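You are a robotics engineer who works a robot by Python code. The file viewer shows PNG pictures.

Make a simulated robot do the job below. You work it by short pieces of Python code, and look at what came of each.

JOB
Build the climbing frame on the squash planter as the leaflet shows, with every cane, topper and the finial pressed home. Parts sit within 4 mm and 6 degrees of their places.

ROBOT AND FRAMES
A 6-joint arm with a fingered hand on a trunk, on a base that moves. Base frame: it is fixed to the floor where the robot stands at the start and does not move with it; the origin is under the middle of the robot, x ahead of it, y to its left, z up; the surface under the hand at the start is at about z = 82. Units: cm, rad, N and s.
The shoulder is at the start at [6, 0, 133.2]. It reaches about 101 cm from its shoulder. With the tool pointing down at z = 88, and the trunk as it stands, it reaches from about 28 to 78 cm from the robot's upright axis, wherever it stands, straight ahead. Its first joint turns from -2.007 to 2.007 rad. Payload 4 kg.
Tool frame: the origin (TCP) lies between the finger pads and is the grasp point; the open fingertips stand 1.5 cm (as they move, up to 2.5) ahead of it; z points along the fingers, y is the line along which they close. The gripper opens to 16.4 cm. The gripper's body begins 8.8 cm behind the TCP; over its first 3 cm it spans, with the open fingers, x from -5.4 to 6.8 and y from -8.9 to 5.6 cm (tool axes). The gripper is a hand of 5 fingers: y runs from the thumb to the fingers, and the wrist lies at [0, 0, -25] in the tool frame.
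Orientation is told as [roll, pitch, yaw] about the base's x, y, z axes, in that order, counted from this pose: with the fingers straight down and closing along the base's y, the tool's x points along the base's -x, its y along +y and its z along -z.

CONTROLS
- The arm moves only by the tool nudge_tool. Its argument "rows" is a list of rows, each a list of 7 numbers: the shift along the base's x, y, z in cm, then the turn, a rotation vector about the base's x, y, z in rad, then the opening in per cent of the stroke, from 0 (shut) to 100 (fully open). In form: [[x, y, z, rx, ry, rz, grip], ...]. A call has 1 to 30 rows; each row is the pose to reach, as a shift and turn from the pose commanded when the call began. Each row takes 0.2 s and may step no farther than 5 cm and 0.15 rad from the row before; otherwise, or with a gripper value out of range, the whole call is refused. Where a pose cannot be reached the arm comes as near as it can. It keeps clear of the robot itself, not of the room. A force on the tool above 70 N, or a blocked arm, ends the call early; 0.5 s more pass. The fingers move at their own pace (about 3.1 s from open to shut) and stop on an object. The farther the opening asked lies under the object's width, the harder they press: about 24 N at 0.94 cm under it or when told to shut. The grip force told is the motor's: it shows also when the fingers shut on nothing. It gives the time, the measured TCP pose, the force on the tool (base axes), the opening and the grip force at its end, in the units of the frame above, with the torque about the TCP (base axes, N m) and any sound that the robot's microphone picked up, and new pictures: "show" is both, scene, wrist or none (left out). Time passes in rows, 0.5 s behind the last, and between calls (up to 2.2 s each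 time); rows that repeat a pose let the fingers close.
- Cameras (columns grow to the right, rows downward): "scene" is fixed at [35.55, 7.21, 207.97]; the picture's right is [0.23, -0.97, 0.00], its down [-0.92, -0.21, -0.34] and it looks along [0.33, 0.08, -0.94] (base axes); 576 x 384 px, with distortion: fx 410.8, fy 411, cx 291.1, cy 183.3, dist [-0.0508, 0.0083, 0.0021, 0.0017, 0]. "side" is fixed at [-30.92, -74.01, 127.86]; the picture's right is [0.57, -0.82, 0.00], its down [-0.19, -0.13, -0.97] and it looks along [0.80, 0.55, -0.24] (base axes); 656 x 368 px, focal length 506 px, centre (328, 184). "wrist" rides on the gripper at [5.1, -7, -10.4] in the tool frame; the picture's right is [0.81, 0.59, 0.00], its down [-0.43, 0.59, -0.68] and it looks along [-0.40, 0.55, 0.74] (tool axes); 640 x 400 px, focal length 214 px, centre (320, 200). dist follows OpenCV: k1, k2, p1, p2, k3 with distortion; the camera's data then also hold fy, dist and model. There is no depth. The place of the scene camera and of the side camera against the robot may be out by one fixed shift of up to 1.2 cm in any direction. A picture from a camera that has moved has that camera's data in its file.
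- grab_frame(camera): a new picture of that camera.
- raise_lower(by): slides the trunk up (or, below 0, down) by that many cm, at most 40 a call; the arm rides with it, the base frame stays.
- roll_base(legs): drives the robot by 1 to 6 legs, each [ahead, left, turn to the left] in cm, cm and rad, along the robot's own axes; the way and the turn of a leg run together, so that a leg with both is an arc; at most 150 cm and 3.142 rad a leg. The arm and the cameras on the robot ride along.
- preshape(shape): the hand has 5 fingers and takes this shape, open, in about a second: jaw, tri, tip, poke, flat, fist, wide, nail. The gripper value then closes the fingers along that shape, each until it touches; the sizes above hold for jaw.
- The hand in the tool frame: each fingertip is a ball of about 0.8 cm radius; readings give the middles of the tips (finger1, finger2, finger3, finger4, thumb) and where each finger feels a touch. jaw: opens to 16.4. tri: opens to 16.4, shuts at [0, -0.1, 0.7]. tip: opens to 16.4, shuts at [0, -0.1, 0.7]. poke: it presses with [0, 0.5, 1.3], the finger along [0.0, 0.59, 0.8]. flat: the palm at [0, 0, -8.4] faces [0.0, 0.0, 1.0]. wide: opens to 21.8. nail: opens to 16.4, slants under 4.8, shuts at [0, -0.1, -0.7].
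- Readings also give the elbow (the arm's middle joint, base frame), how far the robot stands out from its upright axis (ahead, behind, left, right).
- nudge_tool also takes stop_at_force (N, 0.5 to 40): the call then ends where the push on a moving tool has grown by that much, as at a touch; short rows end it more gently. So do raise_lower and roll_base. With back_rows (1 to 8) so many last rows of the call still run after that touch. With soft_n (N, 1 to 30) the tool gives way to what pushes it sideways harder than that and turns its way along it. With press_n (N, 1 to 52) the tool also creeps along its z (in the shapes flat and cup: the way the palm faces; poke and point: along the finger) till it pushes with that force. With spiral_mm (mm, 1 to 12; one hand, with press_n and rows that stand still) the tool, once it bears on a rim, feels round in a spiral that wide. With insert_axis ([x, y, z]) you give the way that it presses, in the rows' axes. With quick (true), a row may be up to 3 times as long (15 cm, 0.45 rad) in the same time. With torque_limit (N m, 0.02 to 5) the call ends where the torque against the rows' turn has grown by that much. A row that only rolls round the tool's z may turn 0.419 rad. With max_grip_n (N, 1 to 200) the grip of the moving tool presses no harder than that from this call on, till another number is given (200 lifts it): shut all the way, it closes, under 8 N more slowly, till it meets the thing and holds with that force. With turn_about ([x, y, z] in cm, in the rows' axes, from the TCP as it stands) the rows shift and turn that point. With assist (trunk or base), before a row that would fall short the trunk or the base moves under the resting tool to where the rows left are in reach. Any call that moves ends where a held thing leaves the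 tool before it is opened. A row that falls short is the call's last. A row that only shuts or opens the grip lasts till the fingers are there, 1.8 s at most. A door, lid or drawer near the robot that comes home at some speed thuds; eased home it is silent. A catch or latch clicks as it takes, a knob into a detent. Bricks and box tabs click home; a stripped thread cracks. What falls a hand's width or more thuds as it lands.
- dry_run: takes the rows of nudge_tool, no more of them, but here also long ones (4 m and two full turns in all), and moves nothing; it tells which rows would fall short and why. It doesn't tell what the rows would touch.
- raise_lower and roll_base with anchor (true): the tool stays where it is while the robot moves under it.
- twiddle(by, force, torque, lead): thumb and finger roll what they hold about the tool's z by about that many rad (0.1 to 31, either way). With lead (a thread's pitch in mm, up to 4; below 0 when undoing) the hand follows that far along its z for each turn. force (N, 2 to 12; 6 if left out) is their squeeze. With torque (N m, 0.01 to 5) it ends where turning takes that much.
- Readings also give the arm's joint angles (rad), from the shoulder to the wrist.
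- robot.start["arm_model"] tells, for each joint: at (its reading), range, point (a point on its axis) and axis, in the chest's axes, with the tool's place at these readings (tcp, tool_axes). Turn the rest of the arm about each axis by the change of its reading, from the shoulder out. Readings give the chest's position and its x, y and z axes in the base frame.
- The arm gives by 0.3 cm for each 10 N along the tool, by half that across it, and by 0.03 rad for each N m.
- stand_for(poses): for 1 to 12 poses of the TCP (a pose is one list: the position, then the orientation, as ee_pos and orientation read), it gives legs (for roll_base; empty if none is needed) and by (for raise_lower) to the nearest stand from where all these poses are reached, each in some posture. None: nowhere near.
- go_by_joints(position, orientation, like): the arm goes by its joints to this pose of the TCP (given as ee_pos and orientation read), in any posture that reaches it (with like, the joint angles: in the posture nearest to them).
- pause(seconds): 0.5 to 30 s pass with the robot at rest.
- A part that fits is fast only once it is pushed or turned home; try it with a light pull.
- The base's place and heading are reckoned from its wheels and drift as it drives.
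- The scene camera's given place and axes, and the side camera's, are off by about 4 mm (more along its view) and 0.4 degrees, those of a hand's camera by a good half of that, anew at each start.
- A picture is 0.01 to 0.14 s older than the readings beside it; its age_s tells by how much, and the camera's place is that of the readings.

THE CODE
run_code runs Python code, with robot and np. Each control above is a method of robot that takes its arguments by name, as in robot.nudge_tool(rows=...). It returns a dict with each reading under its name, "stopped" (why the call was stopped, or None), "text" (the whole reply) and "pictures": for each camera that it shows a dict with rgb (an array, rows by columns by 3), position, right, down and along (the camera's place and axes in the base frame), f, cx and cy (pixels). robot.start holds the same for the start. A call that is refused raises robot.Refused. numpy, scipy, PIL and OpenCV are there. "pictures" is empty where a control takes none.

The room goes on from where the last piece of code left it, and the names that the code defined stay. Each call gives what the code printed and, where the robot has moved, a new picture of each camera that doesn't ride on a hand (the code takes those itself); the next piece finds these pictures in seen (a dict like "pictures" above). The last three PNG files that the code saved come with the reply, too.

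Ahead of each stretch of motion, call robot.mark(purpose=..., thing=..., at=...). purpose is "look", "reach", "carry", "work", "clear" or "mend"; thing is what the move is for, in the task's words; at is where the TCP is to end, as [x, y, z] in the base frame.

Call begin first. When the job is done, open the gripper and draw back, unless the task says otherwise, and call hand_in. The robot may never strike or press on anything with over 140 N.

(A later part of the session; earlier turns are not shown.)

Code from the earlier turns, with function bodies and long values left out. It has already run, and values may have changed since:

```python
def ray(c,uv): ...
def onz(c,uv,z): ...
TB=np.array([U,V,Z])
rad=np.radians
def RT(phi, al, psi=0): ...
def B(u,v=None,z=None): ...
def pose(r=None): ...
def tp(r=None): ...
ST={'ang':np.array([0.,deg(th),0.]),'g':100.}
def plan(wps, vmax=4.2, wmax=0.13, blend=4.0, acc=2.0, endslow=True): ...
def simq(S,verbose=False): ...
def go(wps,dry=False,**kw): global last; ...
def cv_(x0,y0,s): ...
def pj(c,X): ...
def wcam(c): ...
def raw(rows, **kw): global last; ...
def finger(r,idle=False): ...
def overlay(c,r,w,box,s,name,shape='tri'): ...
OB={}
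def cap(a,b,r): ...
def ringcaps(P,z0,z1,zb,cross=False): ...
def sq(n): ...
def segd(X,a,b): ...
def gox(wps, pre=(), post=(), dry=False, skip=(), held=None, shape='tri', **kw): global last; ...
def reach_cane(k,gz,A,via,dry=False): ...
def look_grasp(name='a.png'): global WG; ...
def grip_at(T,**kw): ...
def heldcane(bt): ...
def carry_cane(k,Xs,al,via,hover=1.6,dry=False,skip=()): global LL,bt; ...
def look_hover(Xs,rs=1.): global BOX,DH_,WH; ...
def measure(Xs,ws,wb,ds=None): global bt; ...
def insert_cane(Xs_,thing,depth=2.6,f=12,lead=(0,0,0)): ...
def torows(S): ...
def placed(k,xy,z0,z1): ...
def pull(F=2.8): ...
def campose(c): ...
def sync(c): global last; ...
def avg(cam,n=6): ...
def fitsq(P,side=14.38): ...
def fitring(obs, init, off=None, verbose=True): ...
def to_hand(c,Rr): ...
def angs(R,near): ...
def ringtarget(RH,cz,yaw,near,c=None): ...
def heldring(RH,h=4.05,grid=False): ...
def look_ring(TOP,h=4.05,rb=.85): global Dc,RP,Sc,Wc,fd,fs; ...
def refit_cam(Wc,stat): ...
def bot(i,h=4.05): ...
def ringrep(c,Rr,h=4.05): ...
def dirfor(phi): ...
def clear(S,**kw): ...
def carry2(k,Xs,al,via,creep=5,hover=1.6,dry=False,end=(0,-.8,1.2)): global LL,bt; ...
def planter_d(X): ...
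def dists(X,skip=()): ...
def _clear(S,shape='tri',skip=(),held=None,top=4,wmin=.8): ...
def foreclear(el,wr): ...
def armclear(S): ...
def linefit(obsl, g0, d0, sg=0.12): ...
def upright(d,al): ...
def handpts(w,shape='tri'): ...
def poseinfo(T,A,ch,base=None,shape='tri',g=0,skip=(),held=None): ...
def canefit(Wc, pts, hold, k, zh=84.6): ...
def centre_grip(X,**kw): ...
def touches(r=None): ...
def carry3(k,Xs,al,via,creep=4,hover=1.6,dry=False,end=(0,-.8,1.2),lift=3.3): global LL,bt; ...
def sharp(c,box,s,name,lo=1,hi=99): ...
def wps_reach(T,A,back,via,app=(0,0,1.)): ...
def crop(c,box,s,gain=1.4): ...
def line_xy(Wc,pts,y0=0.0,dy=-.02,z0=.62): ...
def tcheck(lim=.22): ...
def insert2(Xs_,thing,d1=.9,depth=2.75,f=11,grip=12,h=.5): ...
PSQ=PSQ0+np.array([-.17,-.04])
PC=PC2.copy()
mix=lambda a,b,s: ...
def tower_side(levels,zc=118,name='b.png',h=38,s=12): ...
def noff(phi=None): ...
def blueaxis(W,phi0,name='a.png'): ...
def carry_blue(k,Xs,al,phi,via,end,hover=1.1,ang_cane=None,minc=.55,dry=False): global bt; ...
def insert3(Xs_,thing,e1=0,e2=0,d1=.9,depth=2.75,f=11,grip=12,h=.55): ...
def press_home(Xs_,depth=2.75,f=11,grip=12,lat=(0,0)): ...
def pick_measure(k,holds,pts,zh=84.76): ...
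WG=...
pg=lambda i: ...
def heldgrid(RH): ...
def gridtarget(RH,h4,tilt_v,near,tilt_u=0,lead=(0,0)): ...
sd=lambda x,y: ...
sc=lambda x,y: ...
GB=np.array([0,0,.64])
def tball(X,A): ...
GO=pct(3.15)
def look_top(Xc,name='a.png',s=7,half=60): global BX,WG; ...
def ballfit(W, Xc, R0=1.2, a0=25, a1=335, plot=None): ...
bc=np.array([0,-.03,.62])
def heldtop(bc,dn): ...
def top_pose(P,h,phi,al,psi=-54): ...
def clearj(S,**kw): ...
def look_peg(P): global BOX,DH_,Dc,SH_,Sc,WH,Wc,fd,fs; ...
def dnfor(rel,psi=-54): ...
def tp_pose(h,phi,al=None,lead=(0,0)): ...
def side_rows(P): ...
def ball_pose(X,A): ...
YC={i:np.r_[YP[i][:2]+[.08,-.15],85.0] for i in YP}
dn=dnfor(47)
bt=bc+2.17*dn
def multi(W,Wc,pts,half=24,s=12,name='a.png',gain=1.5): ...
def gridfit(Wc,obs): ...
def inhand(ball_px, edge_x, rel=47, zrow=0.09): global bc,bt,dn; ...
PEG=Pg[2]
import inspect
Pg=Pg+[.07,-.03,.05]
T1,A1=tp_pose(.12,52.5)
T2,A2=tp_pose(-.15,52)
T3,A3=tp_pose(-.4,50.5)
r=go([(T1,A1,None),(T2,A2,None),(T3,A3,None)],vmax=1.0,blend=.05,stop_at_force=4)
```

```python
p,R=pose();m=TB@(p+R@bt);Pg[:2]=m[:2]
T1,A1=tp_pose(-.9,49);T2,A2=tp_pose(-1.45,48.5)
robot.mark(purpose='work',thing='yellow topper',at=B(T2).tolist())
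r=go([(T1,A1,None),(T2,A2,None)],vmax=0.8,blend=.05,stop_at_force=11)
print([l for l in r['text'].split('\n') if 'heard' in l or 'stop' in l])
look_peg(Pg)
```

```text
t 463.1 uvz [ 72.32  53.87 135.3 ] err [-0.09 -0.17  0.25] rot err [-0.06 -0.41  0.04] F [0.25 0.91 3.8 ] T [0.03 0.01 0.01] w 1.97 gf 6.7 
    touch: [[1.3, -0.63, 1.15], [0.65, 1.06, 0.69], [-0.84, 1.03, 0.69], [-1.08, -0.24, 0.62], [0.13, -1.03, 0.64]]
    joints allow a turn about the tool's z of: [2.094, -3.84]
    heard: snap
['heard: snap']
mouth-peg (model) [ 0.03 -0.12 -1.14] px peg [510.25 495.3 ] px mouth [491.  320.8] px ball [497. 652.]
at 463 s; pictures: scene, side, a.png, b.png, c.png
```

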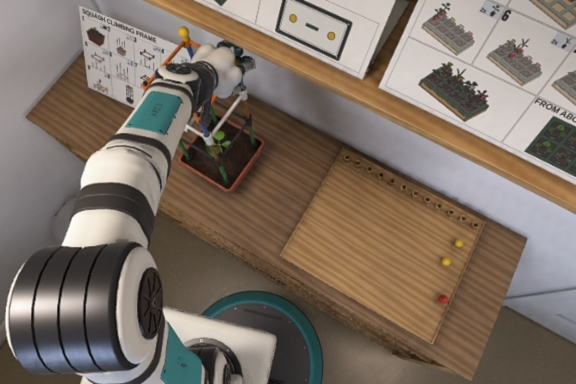

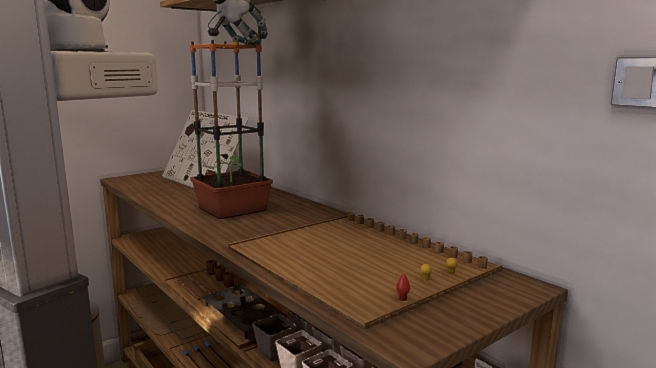

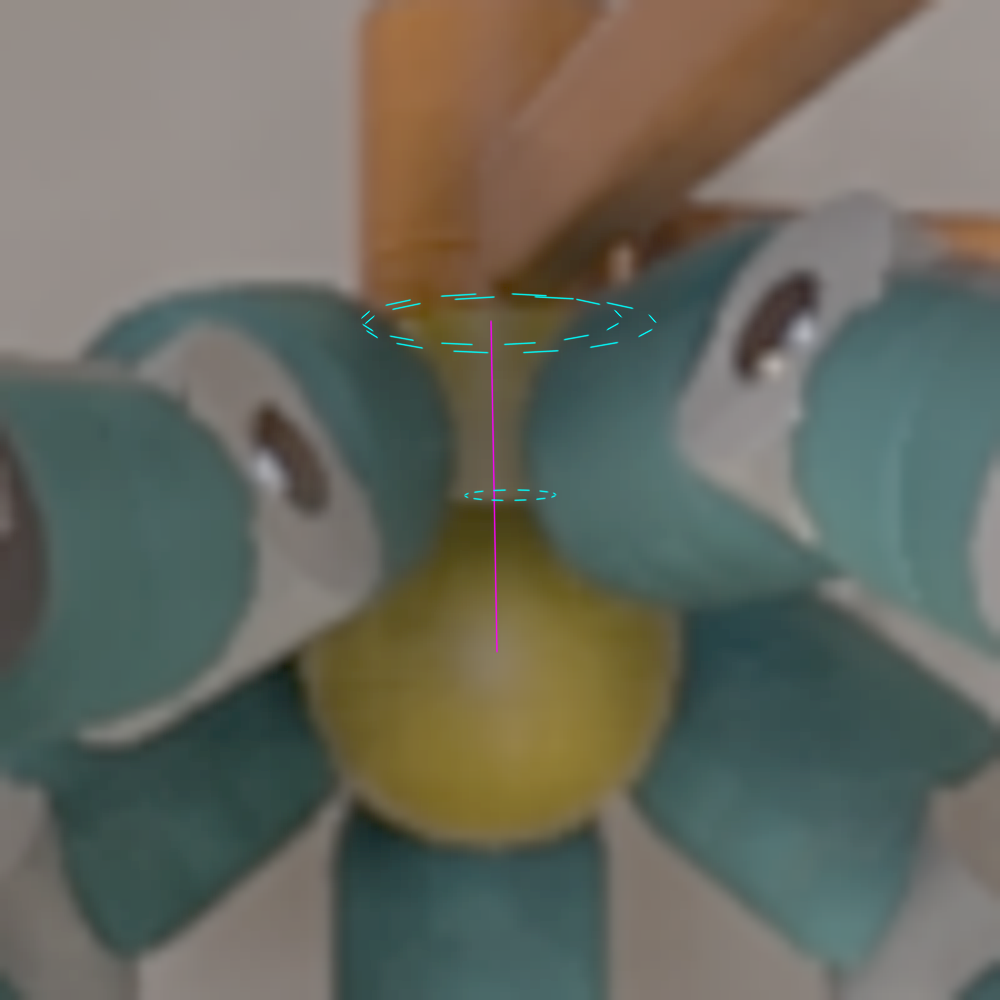

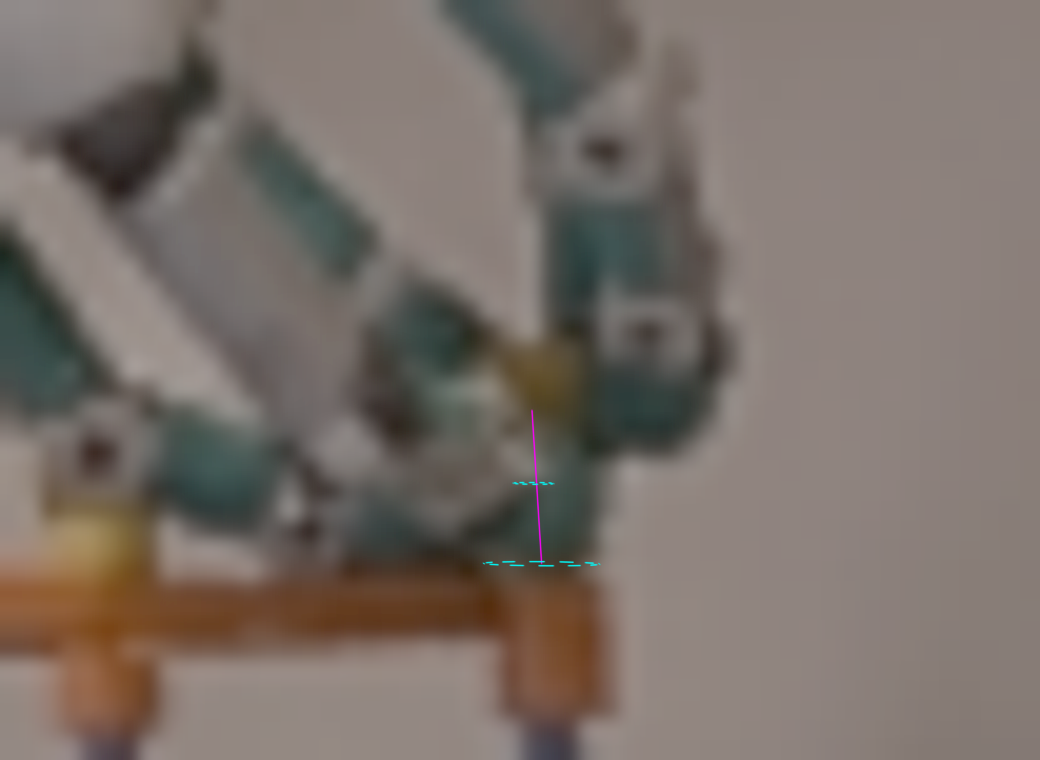

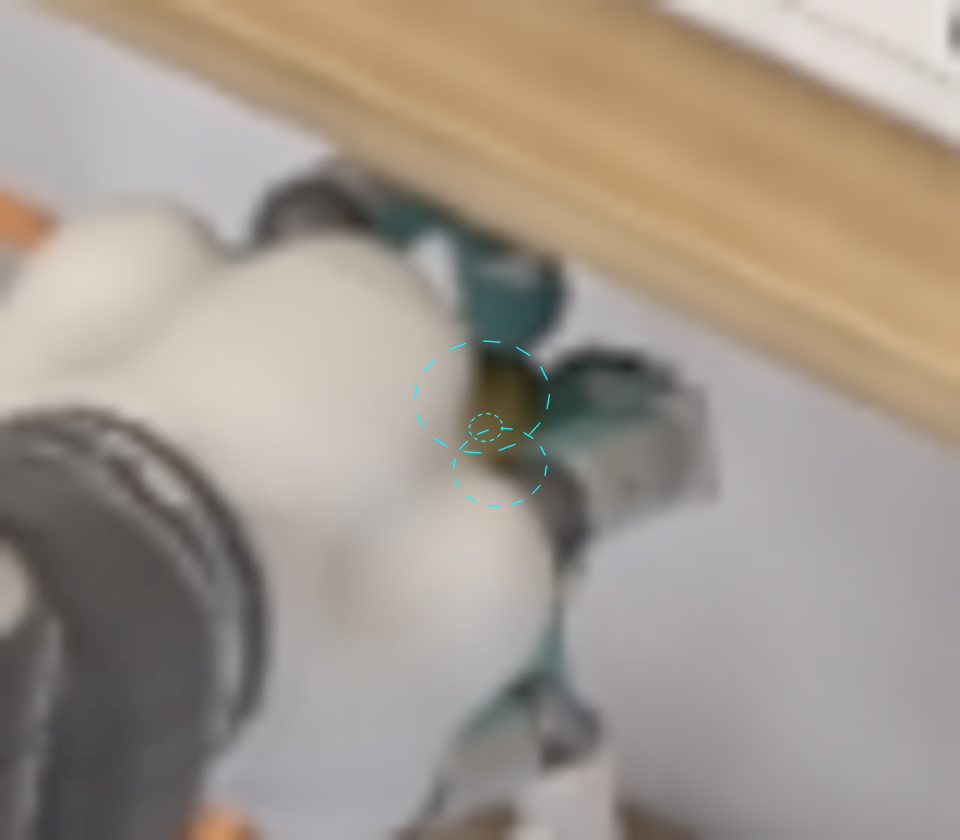

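```python
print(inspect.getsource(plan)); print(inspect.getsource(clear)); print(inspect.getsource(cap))
print({k:(np.array(v).shape) for k,v in OB.items()})
print(OB['y1'],OB['y2'])
print(YC,GB)
```

```text
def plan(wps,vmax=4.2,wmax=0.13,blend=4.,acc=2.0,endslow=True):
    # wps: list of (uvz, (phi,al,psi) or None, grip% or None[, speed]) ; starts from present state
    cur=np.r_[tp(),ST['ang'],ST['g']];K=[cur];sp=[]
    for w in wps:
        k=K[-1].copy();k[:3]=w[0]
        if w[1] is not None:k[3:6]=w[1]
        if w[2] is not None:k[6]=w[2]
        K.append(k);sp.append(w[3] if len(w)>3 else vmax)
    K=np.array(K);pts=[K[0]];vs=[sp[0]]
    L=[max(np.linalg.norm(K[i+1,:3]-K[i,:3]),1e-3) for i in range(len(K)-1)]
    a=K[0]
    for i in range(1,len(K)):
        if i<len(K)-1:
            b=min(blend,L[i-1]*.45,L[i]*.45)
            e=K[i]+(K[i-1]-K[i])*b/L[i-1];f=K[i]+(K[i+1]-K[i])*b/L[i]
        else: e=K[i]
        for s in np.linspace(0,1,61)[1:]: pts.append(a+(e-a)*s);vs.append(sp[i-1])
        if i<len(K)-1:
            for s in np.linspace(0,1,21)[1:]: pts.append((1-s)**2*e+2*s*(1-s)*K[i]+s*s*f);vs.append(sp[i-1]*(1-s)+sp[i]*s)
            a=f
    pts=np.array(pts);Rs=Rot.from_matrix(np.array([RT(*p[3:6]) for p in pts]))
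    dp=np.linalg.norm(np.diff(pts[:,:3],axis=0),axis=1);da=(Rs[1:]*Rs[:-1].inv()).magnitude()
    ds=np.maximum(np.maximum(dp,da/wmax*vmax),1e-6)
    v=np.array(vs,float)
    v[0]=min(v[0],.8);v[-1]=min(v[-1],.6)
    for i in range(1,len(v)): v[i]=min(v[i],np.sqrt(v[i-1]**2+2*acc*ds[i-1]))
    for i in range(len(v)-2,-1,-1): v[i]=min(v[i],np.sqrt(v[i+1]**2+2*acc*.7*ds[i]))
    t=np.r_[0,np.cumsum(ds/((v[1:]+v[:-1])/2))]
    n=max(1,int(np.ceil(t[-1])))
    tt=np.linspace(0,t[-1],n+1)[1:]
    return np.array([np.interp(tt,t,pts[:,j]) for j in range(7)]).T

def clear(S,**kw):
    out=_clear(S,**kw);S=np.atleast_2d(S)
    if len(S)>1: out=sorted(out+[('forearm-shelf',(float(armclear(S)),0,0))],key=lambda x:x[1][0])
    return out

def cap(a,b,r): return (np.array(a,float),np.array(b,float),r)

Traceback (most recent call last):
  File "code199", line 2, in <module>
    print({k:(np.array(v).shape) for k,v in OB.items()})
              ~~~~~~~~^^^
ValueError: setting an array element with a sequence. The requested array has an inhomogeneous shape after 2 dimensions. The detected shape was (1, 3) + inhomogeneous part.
at 463 s; pictures: none, as the robot has not moved
```

```python
def seated(P): return [cap((P[0],P[1],133.5),(P[0],P[1],134.85),.86),cap((P[0],P[1],134.85),(P[0],P[1],134.85),1.2)]
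OB['y2']=seated((72.95,54.15))
A=(47,-55,-54);Xc=np.array([71.41,-14.11,84.9]);TG=tball(Xc,A);zz=TB@RT(*A)[:,2];S1=TG-3*zz+[0,0,3.2]
t0=tp()+[0,0,.35];a0=ST['ang'].copy();hd=np.array([np.cos(rad(a0[1])),np.sin(rad(a0[1])),0])
def way(t0):
    return [(t0-2.6*hd+[0,0,1.3],None,None,1.5),(t0-8*hd+[0,0,4],(50,5,-54),None),((63,48,139),(50,-4,-54),None),((62,32,126),(48,-18,-54),None),((63,4,101),(47,-45,-54),None),(S1,A,None)]
g0=ST['g'];ST['g']=GO
S=gox(way(t0),dry=True,shape='jaw');ST['g']=g0
print(S1,poseinfo(TG,A,140,shape='jaw',g=GO,skip=('y4',)))
print(clear(S[3:],shape='jaw'))
```

```text
rows 25 maxdq 0.17 lim [1.17 0.23 0.02 0.24 0.62 0.51] j6 [0.33 0.79] clear [('y2', (0.52, 3, 0.0)), ('o', (0.78, 1, 0.0)), ('shelf', (1.26, 3, 2.0)), ('b4', (2.42, 1, 0.0)), ('forearm-shelf', (11.58, 0, 0))]
[ 69.88 -11.93  90.58] (array([ 0.81,  1.47,  0.  ,  1.38, -2.51,  0.56,  2.27]), np.float64(0.0), np.float64(0.36), np.float64(15.89), [('board', (0.12, 1, 0.0)), ('y3', (3.22, 2, 0.0)), ('red', (3.89, 4, 0.0))])
[('shelf', (3.21, 3, 0.0)), ('y4', (3.3, 1, 21.0)), ('o', (3.86, 1, 0.0)), ('b3', (5.15, 1, 0.3)), ('forearm-shelf', (14.94, 0, 0))]
at 463 s; pictures: none, as the robot has not moved
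```

```python
def way(t0):
    return [(t0-2.6*hd+[0,0,1.3],None,None,1.5),(t0-7*hd+[0,-1,3.6],(50,3,-54),None),((64.5,46,138.5),(50,-8,-54),None),((64,32,126),(48,-20,-54),None),((64,4,101),(47,-45,-54),None),(S1,A,None)]
g0=ST['g'];ST['g']=GO
S=gox(way(t0),dry=True,shape='jaw');ST['g']=g0
cl=clear(S[3:],shape='jaw');print(cl)
assert cl[0][1][0]>2 and np.delete(simq(S)[0]['lim'],2).min()>.02
robot.mark(purpose='clear',thing='yellow topper',at=B(t0).tolist())
r=raw([[0,0,.25,0],[0,0,.5,GO],[0,0,.62,GO],[0,0,.62,GO]])
print(r['grip_width'])
look_peg(Pg)
```

```text
rows 24 maxdq 0.17 lim [1.17 0.27 0.08 0.26 0.64 0.53] j6 [0.33 0.77] clear [('y2', (0.53, 3, 0.0)), ('o', (0.8, 1, 0.0)), ('shelf', (1.28, 3, 2.0)), ('b4', (2.45, 1, 0.0)), ('forearm-shelf', (11.61, 0, 0))]
[('shelf', (2.35, 3, 0.0)), ('y4', (3.3, 1, 20.0)), ('o', (4.03, 1, 0.0)), ('b3', (5.29, 1, 0.0)), ('forearm-shelf', (14.9, 0, 0))]
t 464.3 uvz [ 72.45  53.89 135.73]  rot err [-0.07 -0.36  0.13] F [-0.29  0.96  0.4 ] T [ 0.03 -0.    0.01] w 2.88 gf 0.0 
    joints allow a turn about the tool's z of: [2.094, -3.84]
2.88
mouth-peg (model) [-0.   -0.13 -0.76] px peg [510.71 467.14] px mouth [491.  350.8] px ball [497. 682.]
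at 464 s; pictures: scene, side, a.png, b.png, c.png
```

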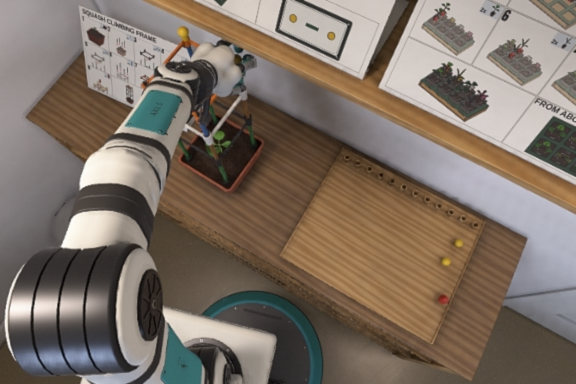

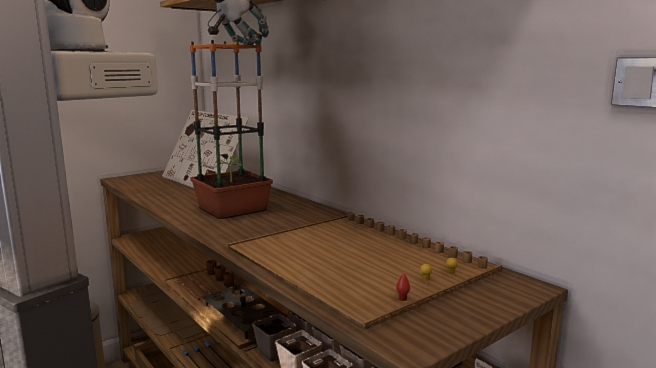

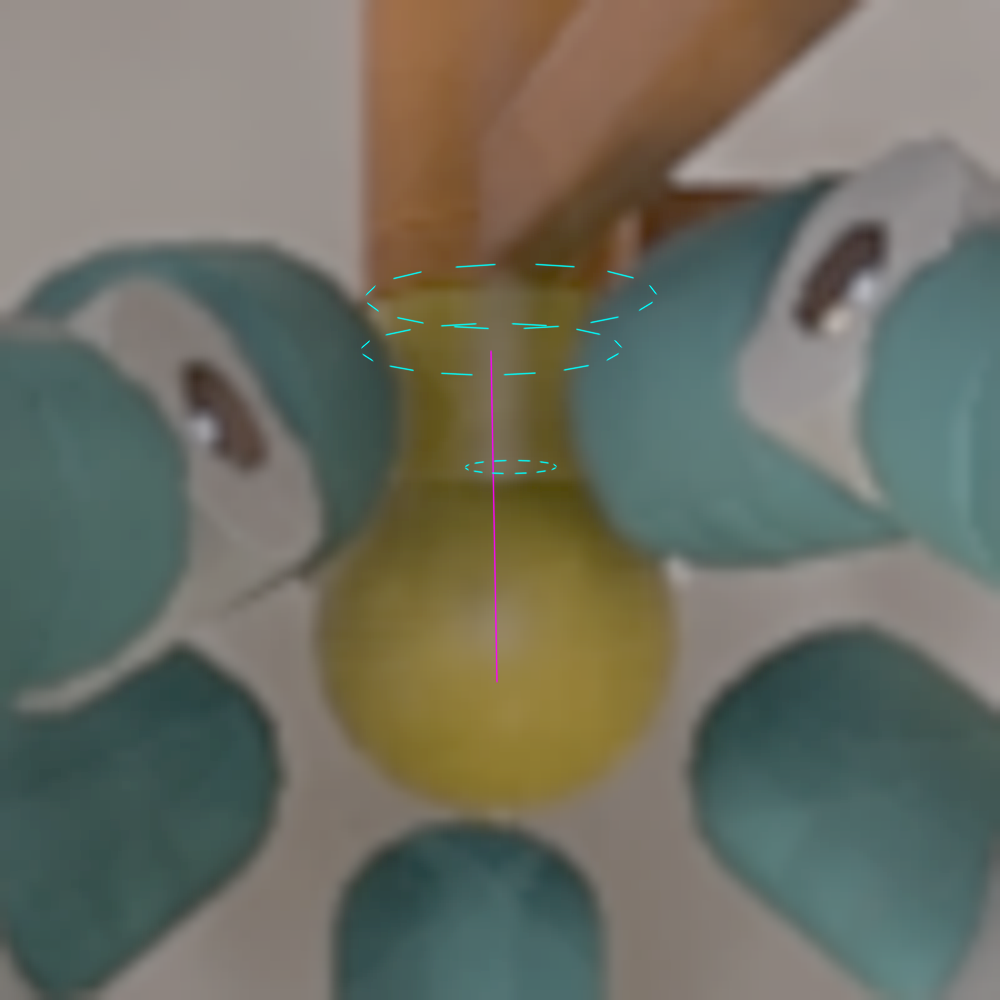

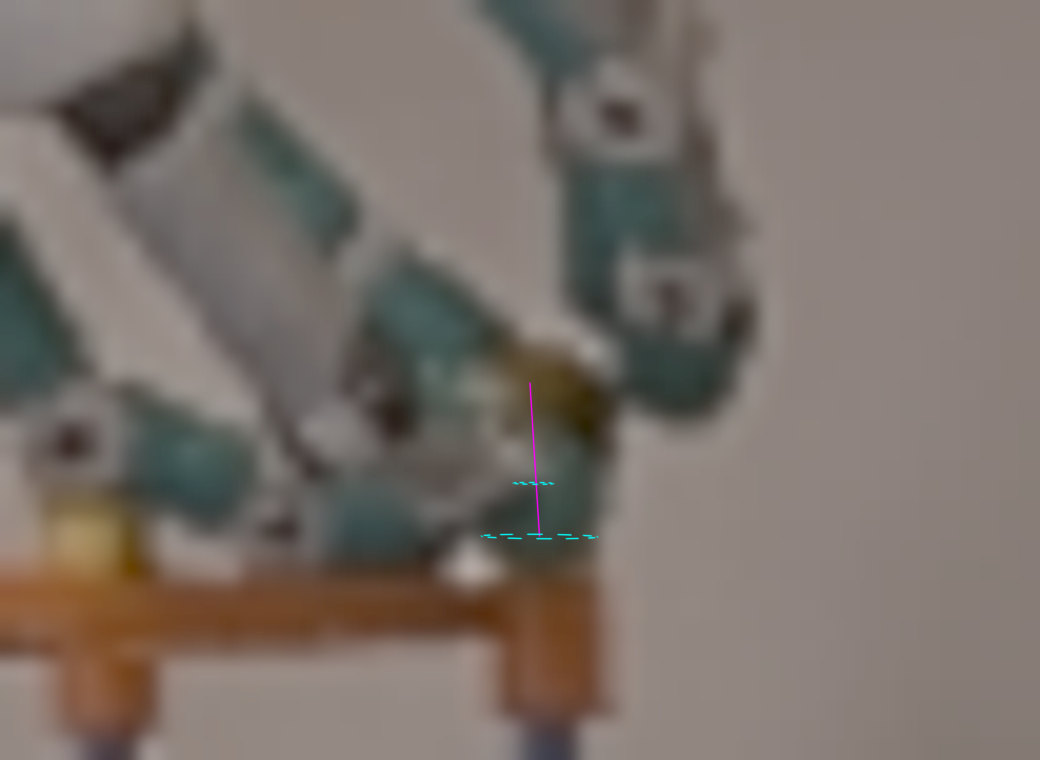

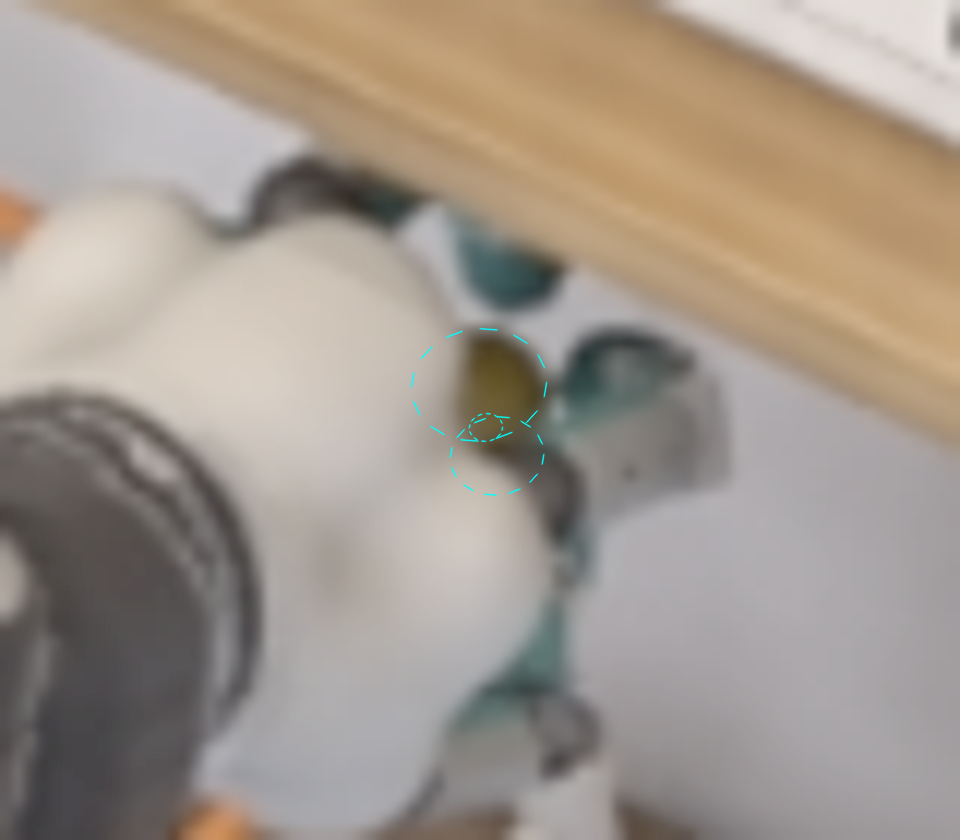

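```python
W=way(tp())
S=gox(W,dry=True,shape='jaw')
robot.mark(purpose='reach',thing='yellow topper',at=B(S1).tolist())
r=gox(W,shape='jaw')
look_top(Xc)
o,v,ar=ballfit(WG,Xc);X1=TB@(o+v*1.185/ar);print(X1)
```

```text
rows 24 maxdq 0.17 lim [1.17 0.27 0.08 0.26 0.64 0.53] j6 [0.33 0.77] clear [('y2', (0.73, 2, 0.0)), ('o', (1.05, 1, 0.0)), ('shelf', (1.13, 6, 0.0)), ('b4', (2.69, 1, 0.0)), ('forearm-shelf', (11.7, 0, 0))]
rows 24 maxdq 0.17 lim [1.17 0.27 0.08 0.26 0.64 0.53] j6 [0.33 0.77] clear [('y2', (0.73, 2, 0.0)), ('o', (1.05, 1, 0.0)), ('shelf', (1.13, 6, 0.0)), ('b4', (2.69, 1, 0.0)), ('forearm-shelf', (11.7, 0, 0))]
t 470.3 uvz [ 69.92 -11.94  90.73] err [ 0.04 -0.01  0.15] rot err [0.3  0.11 0.16] F [0.45 0.24 0.1 ] T [ 0.    0.02 -0.02] w 2.97 gf 0.0 
    joints allow a turn about the tool's z of: [0.698, -5.236]
n 26 rms 0.033 radius at that range 1.201 range 17.39
[ 71.22 -14.03  85.07]
at 470 s; pictures: scene, side, a.png
```

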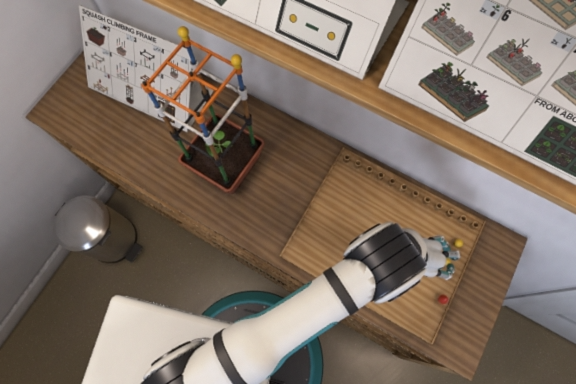

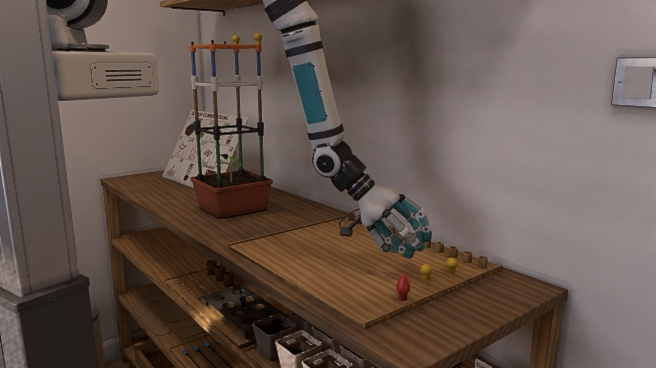

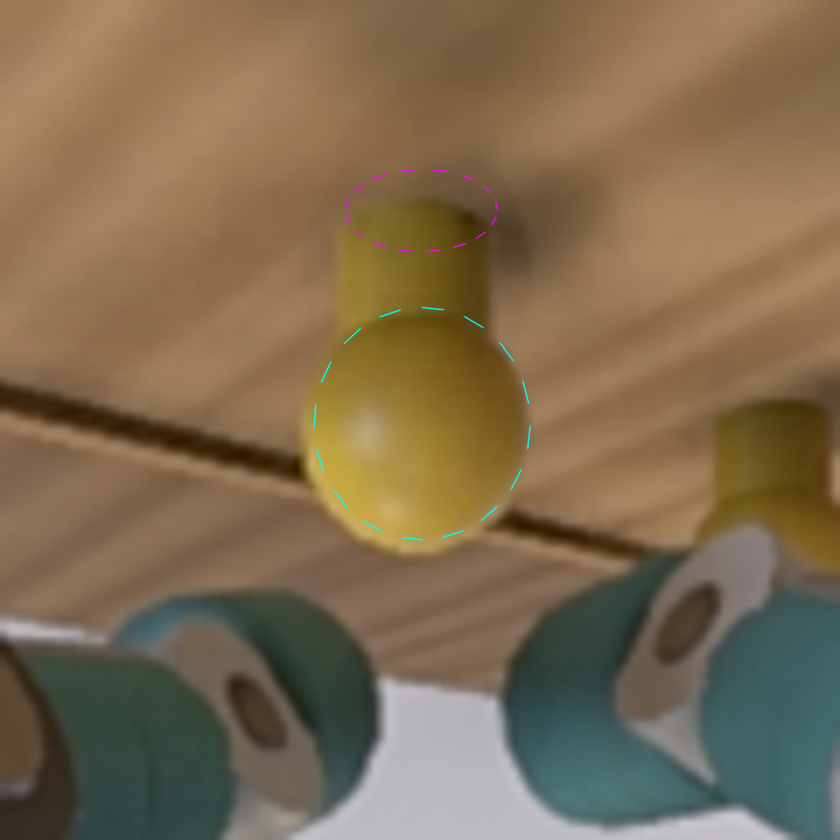

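```python
X=TB@onz(wcam(WG),pj(wcam(WG),o+v*17),85.0) if False else TB@(o+v*(85.0-o[2])/v[2]);print(X)
TG=tball(X+[0,0,.2],A)
robot.mark(purpose='reach',thing='yellow topper',at=B(TG).tolist())
r=gox([(TG-1.2*zz+[0,0,.9],None,None),(TG,None,None)],shape='jaw',skip=('y4',),vmax=1.5,blend=1,stop_at_force=3)
look_top(X)
o2,v2,ar2=ballfit(WG,X);print(TB@(o2+v2*1.185/ar2));p,R=pose();print('in tool',R.T@(o2+v2*1.185/ar2-p),R.T@(B(X)-p))
```

```text
[ 71.32 -14.17  85.  ]
rows 4 maxdq 0.05 lim [1.15 1.25 0.97 0.34 0.82 0.69] j6 [0.57 0.6 ] clear [('board', (0.42, 1, 3.0)), ('y3', (3.33, 2, 3.0)), ('red', (3.95, 4, 3.0)), ('forearm-shelf', (14.89, 0, 0)), ('wall', (17.01, 2, 3.0))]
t 473.2 uvz [ 71.   -13.7   85.48] err [-0.05  0.09 -0.16] rot err [-0.42 -0.04 -0.4 ] F [-0.27 -0.5   2.2 ] T [-0.01 -0.   -0.01] w 3.05 gf 0.0 
    touch: [-, -, -, -, [0.53, -2.55, 1.62]]
    joints allow a turn about the tool's z of: [0.698, -5.236]
n 24 rms 0.065 radius at that range 1.142 range 14.05
[ 71.72 -14.51  84.84]
in tool [-0.08  0.2   1.17] [-0.06 -0.06  0.68]
at 473 s; pictures: scene, side, a.png
```

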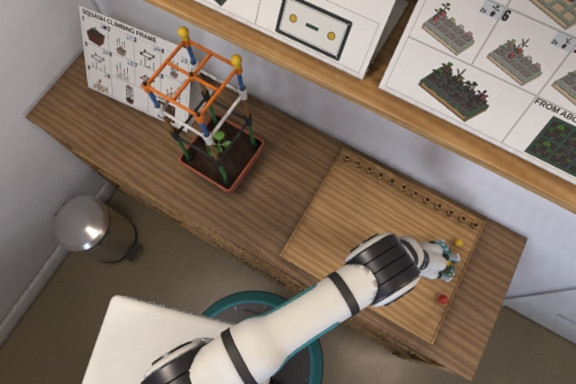

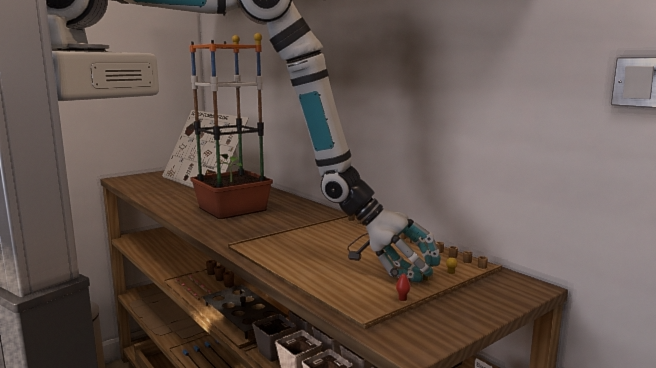

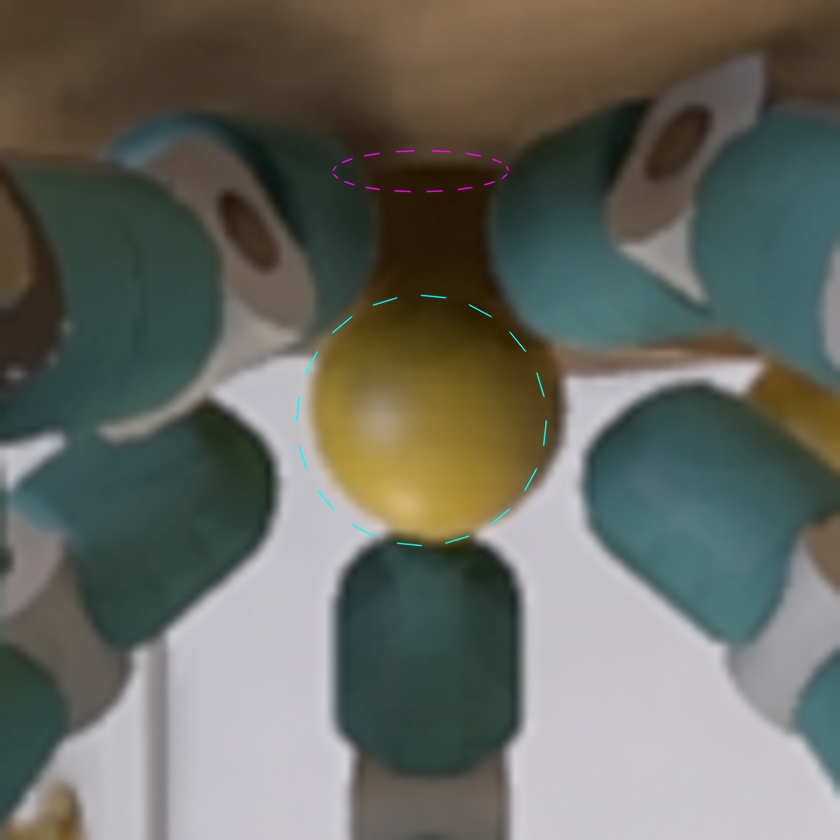

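```python
Wc_=wcam(WG);o,v=ray(Wc_,cv_(BX[0],BX[1],7)(438,418));Xb=o+v*14.45;p,R=pose();print(TB@Xb,R.T@(Xb-p))
d=TB@(Xb-p-R@np.array([.05,.02,.68]));print(d)
d[2]=max(d[2],-.05)
robot.mark(purpose='reach',thing='yellow topper',at=B(tp()+d).tolist())
r=raw([[d[0]*.5,d[1]*.5,.08,GO*.75],[d[0],d[1],d[2]*.5+.03,0],[*d,0],[*d,0],[*d,0],[*d,0]],max_grip_n=7)
look_top(TB@Xb)
```

```text
[ 71.68 -14.4   84.94] [-0.05  0.22  1.01]
[ 0.25 -0.3  -0.06]
t 474.8 uvz [ 71.22 -14.01  85.43]  rot err [-0.58  0.05 -0.26] F [0.58 0.49 1.1 ] T [-0.   -0.02  0.  ] w 1.96 gf 5.7 
    mean force: [0.03, 0.25, 1.34]
    touch: [[1.23, -0.43, 0.89], [0.77, 1.01, 0.56], [-0.73, 1.0, 0.7], [-1.12, -0.39, 0.62], [0.03, -1.21, 0.86]]
    joints allow a turn about the tool's z of: [0.698, -5.236]
at 475 s; pictures: scene, side, a.png
```

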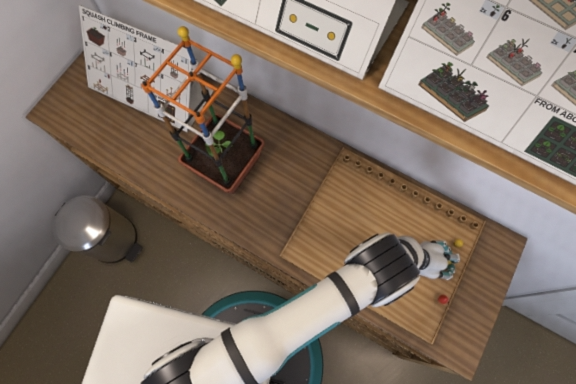

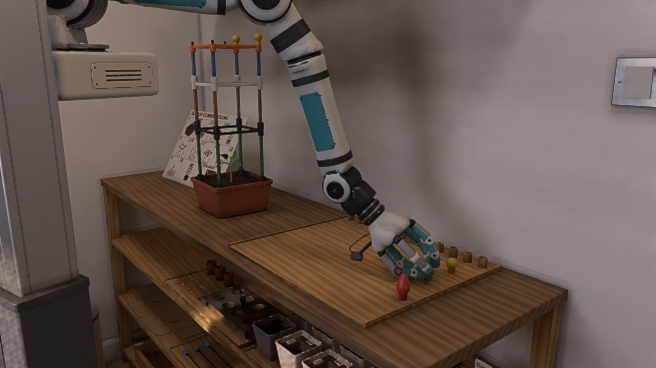

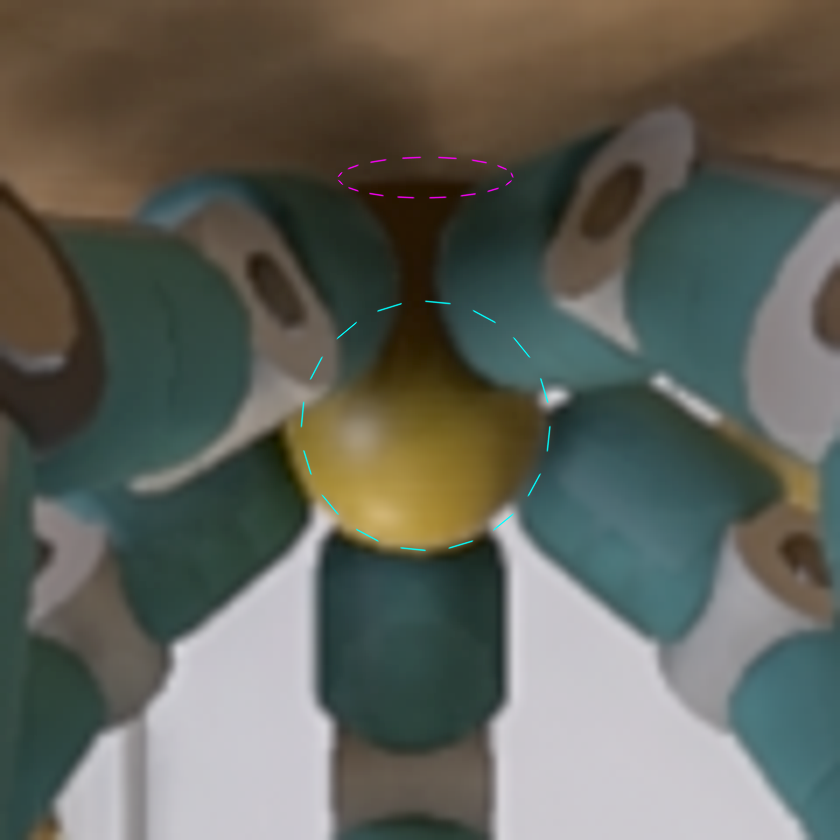

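```python
p,R=pose();o,v=ray(wcam(WG),cv_(BX[0],BX[1],7)(416,422));o=R.T@(o-p);v=R.T@v
e=np.array([np.cos(rad(-54)),np.sin(rad(-54)),0]);bc=o+(.03-o@e)/(v@e)*v;dn=R.T@np.array([0,0,-1.]);bt=bc+2.17*dn;print(bc,dn,bt)
del OB['y4']
for nm,P in(('s4',PSQ[3]),('s3',PSQ[2]),('c',PC)):
    for al in(-45,-30,-15,0,15):
        T,A_=top_pose(P,.5,48,al);print(nm,al,poseinfo(T,A_,140,shape='jaw',g=12))
```

```text
[0.07 0.02 0.76] [ 0.44 -0.59  0.68] [ 1.02 -1.27  2.22]
s4 -45 (array([-0.8 ,  0.67,  0.  ,  1.28, -0.79,  1.53,  1.42]), np.float64(0.0), np.float64(-0.12), np.float64(18.67), [('o', (1.43, 1, 0.0)), ('b2', (2.7, 5, 0.0)), ('shelf', (8.88, 2, 0.0))])
s4 -30 (array([-0.81,  0.53,  0.  ,  1.5 , -0.88,  1.31,  1.33]), np.float64(0.0), np.float64(0.11), np.float64(21.7), [('o', (1.43, 1, 0.0)), ('b2', (2.69, 5, 0.0)), ('shelf', (8.91, 3, 0.0))])
s4 -15 (array([-0.81,  0.4 ,  0.  ,  1.7 , -0.97,  1.08,  1.24]), np.float64(0.0), np.float64(0.34), np.float64(23.59), [('o', (1.43, 1, 0.0)), ('b2', (2.68, 5, 0.0)), ('shelf', (8.89, 3, 0.0))])
s4 0 (array([-0.77,  0.28,  0.  ,  1.87, -1.07,  0.84,  1.13]), np.float64(0.0), np.float64(0.58), np.float64(23.66), [('o', (1.43, 1, 0.0)), ('b2', (2.68, 5, 0.0)), ('shelf', (8.86, 3, 0.0))])
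s4 15 (array([-0.71,  0.19,  0.  ,  2.  , -1.14,  0.58,  0.99]), np.float64(0.0), np.float64(0.5), np.float64(23.55), [('o', (1.43, 1, 0.0)), ('b2', (2.69, 5, 0.0)), ('shelf', (8.85, 3, 0.0))])
s3 -45 (array([-0.68,  0.33,  0.  ,  1.81, -0.85,  1.33,  1.49]), np.float64(0.0), np.float64(0.09), np.float64(19.32), [('o', (1.43, 1, 0.0)), ('b3', (2.72, 1, 0.0)), ('b2', (7.92, 1, 0.0))])
s3 -30 (array([-0.69,  0.21,  0.  ,  1.98, -0.96,  1.13,  1.39]), np.float64(0.0), np.float64(0.28), np.float64(22.35), [('o', (1.43, 1, 0.0)), ('b3', (2.71, 1, 0.0)), ('b2', (9.19, 1, 0.0))])
s3 -15 (array([-0.66,  0.08,  0.  ,  2.13, -1.07,  0.92,  1.28]), np.float64(0.0), np.float64(0.4), np.float64(23.66), [('o', (1.43, 1, 0.0)), ('b3', (2.71, 1, 0.0)), ('shelf', (9.49, 3, 0.0))])
s3 0 (array([-0.6 , -0.03,  0.  ,  2.26, -1.17,  0.68,  1.14]), np.float64(0.0), np.float64(0.28), np.float64(23.66), [('o', (1.43, 1, 0.0)), ('b3', (2.71, 1, 0.0)), ('shelf', (9.46, 3, 0.0))])
s3 15 (array([-0.49, -0.12,  0.  ,  2.35, -1.23,  0.4 ,  0.94]), np.float64(0.0), np.float64(0.19), np.float64(23.66), [('o', (1.43, 1, 0.0)), ('b3', (2.7, 1, 0.0)), ('shelf', (9.45, 3, 0.0))])
c -45 (array([-0.64,  0.59,  0.  ,  1.41, -0.84,  1.39,  1.36]), np.float64(0.0), np.float64(0.02), np.float64(11.82), [('o', (1.43, 1, 0.0)), ('shelf', (3.39, 6, 0.0)), ('b2', (5.28, 1, 0.0))])
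c -30 (array([-0.64,  0.46,  0.  ,  1.62, -0.93,  1.16,  1.27]), np.float64(0.0), np.float64(0.25), np.float64(14.84), [('o', (1.43, 1, 0.0)), ('shelf', (3.53, 3, 0.0)), ('b2', (4.4, 1, 0.0))])
c -15 (array([-0.62,  0.33,  0.  ,  1.8 , -1.03,  0.93,  1.17]), np.float64(0.0), np.float64(0.49), np.float64(16.73), [('o', (1.43, 1, 0.0)), ('shelf', (3.51, 3, 0.0)), ('b2', (4.29, 1, 0.0))])
c 0 (array([-0.57,  0.23,  0.  ,  1.95, -1.12,  0.68,  1.04]), np.float64(0.0), np.float64(0.54), np.float64(17.37), [('o', (1.43, 1, 0.0)), ('shelf', (3.5, 3, 0.0)), ('b3', (4.66, 5, 0.0))])
c 15 (array([-0.48,  0.15,  0.  ,  2.05, -1.15,  0.41,  0.85]), np.float64(0.0), np.float64(0.46), np.float64(16.69), [('o', (1.43, 1, 0.0)), ('shelf', (3.5, 3, 0.0)), ('b3', (4.21, 5, 0.0))])
at 475 s; pictures: none, as the robot has not moved
```

```python
P4=np.array(PSQ[3][:2])+[-.05,-.12];PEG=133.85
TH,AH=top_pose(P4,.5,47.5,-15);t0=tp()
W=[(t0+[-.3,.5,3],None,None,2),((66,3,101),(47,-48,-54),None),((62,32,127),(47,-32,-54),None),((60,47,139),(47,-26,-54),None),(TH+[0,-2.5,2],AH,None,3),(TH,AH,None,1.2)]
S=gox(W,dry=True,shape='jaw',held=heldtop(bc,dn));cl=clear(S[2:-2],shape='jaw',held=heldtop(bc,dn));print(cl)
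assert cl[0][1][0]>1.5
robot.mark(purpose='carry',thing='yellow topper',at=B(TH).tolist())
r=gox(W,shape='jaw',held=heldtop(bc,dn))
look_peg(P4)
```

```text
rows 30 maxdq 0.16 lim [1.15 0.32 0.12 0.32 0.34 0.58] j6 [0.57 1.07] clear [('o', (0.67, 9, 29.0)), ('board', (1.78, 9, 0.0)), ('b2', (2.12, 9, 29.0)), ('b3', (4.28, 9, 22.7)), ('forearm-shelf', (14.45, 0, 0))]
[('o', (2.63, 9, 25.0)), ('b2', (3.86, 9, 25.0)), ('b3', (4.28, 9, 20.7)), ('board', (6.52, 9, 0.0)), ('forearm-shelf', (14.45, 0, 0))]
rows 30 maxdq 0.16 lim [1.15 0.32 0.12 0.32 0.34 0.58] j6 [0.57 1.07] clear [('o', (0.67, 9, 29.0)), ('board', (1.78, 9, 0.0)), ('b2', (2.12, 9, 29.0)), ('b3', (4.28, 9, 22.7)), ('forearm-shelf', (14.45, 0, 0))]
t 481.9 uvz [ 58.8   69.33 137.07] err [0.07 0.03 0.02] rot err [ 0.19  0.05 -0.16] F [-0.55 -0.27 -0.2 ] T [ 0.03 -0.01 -0.03] w 1.95 gf 6.8 
    touch: [[1.19, -0.51, 0.89], [0.77, 1.0, 0.75], [-0.65, 0.96, 0.65], [-1.02, -0.36, 0.58], [0.02, -1.13, 0.66]]
    joints allow a turn about the tool's z of: [1.745, -4.189]
mouth-peg (model) [0.   0.03 0.52] px peg [499.74 364.56] px mouth [504.32 442.66] px ball [504.29 772.86]
at 482 s; pictures: scene, side, a.png, b.png, c.png
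```

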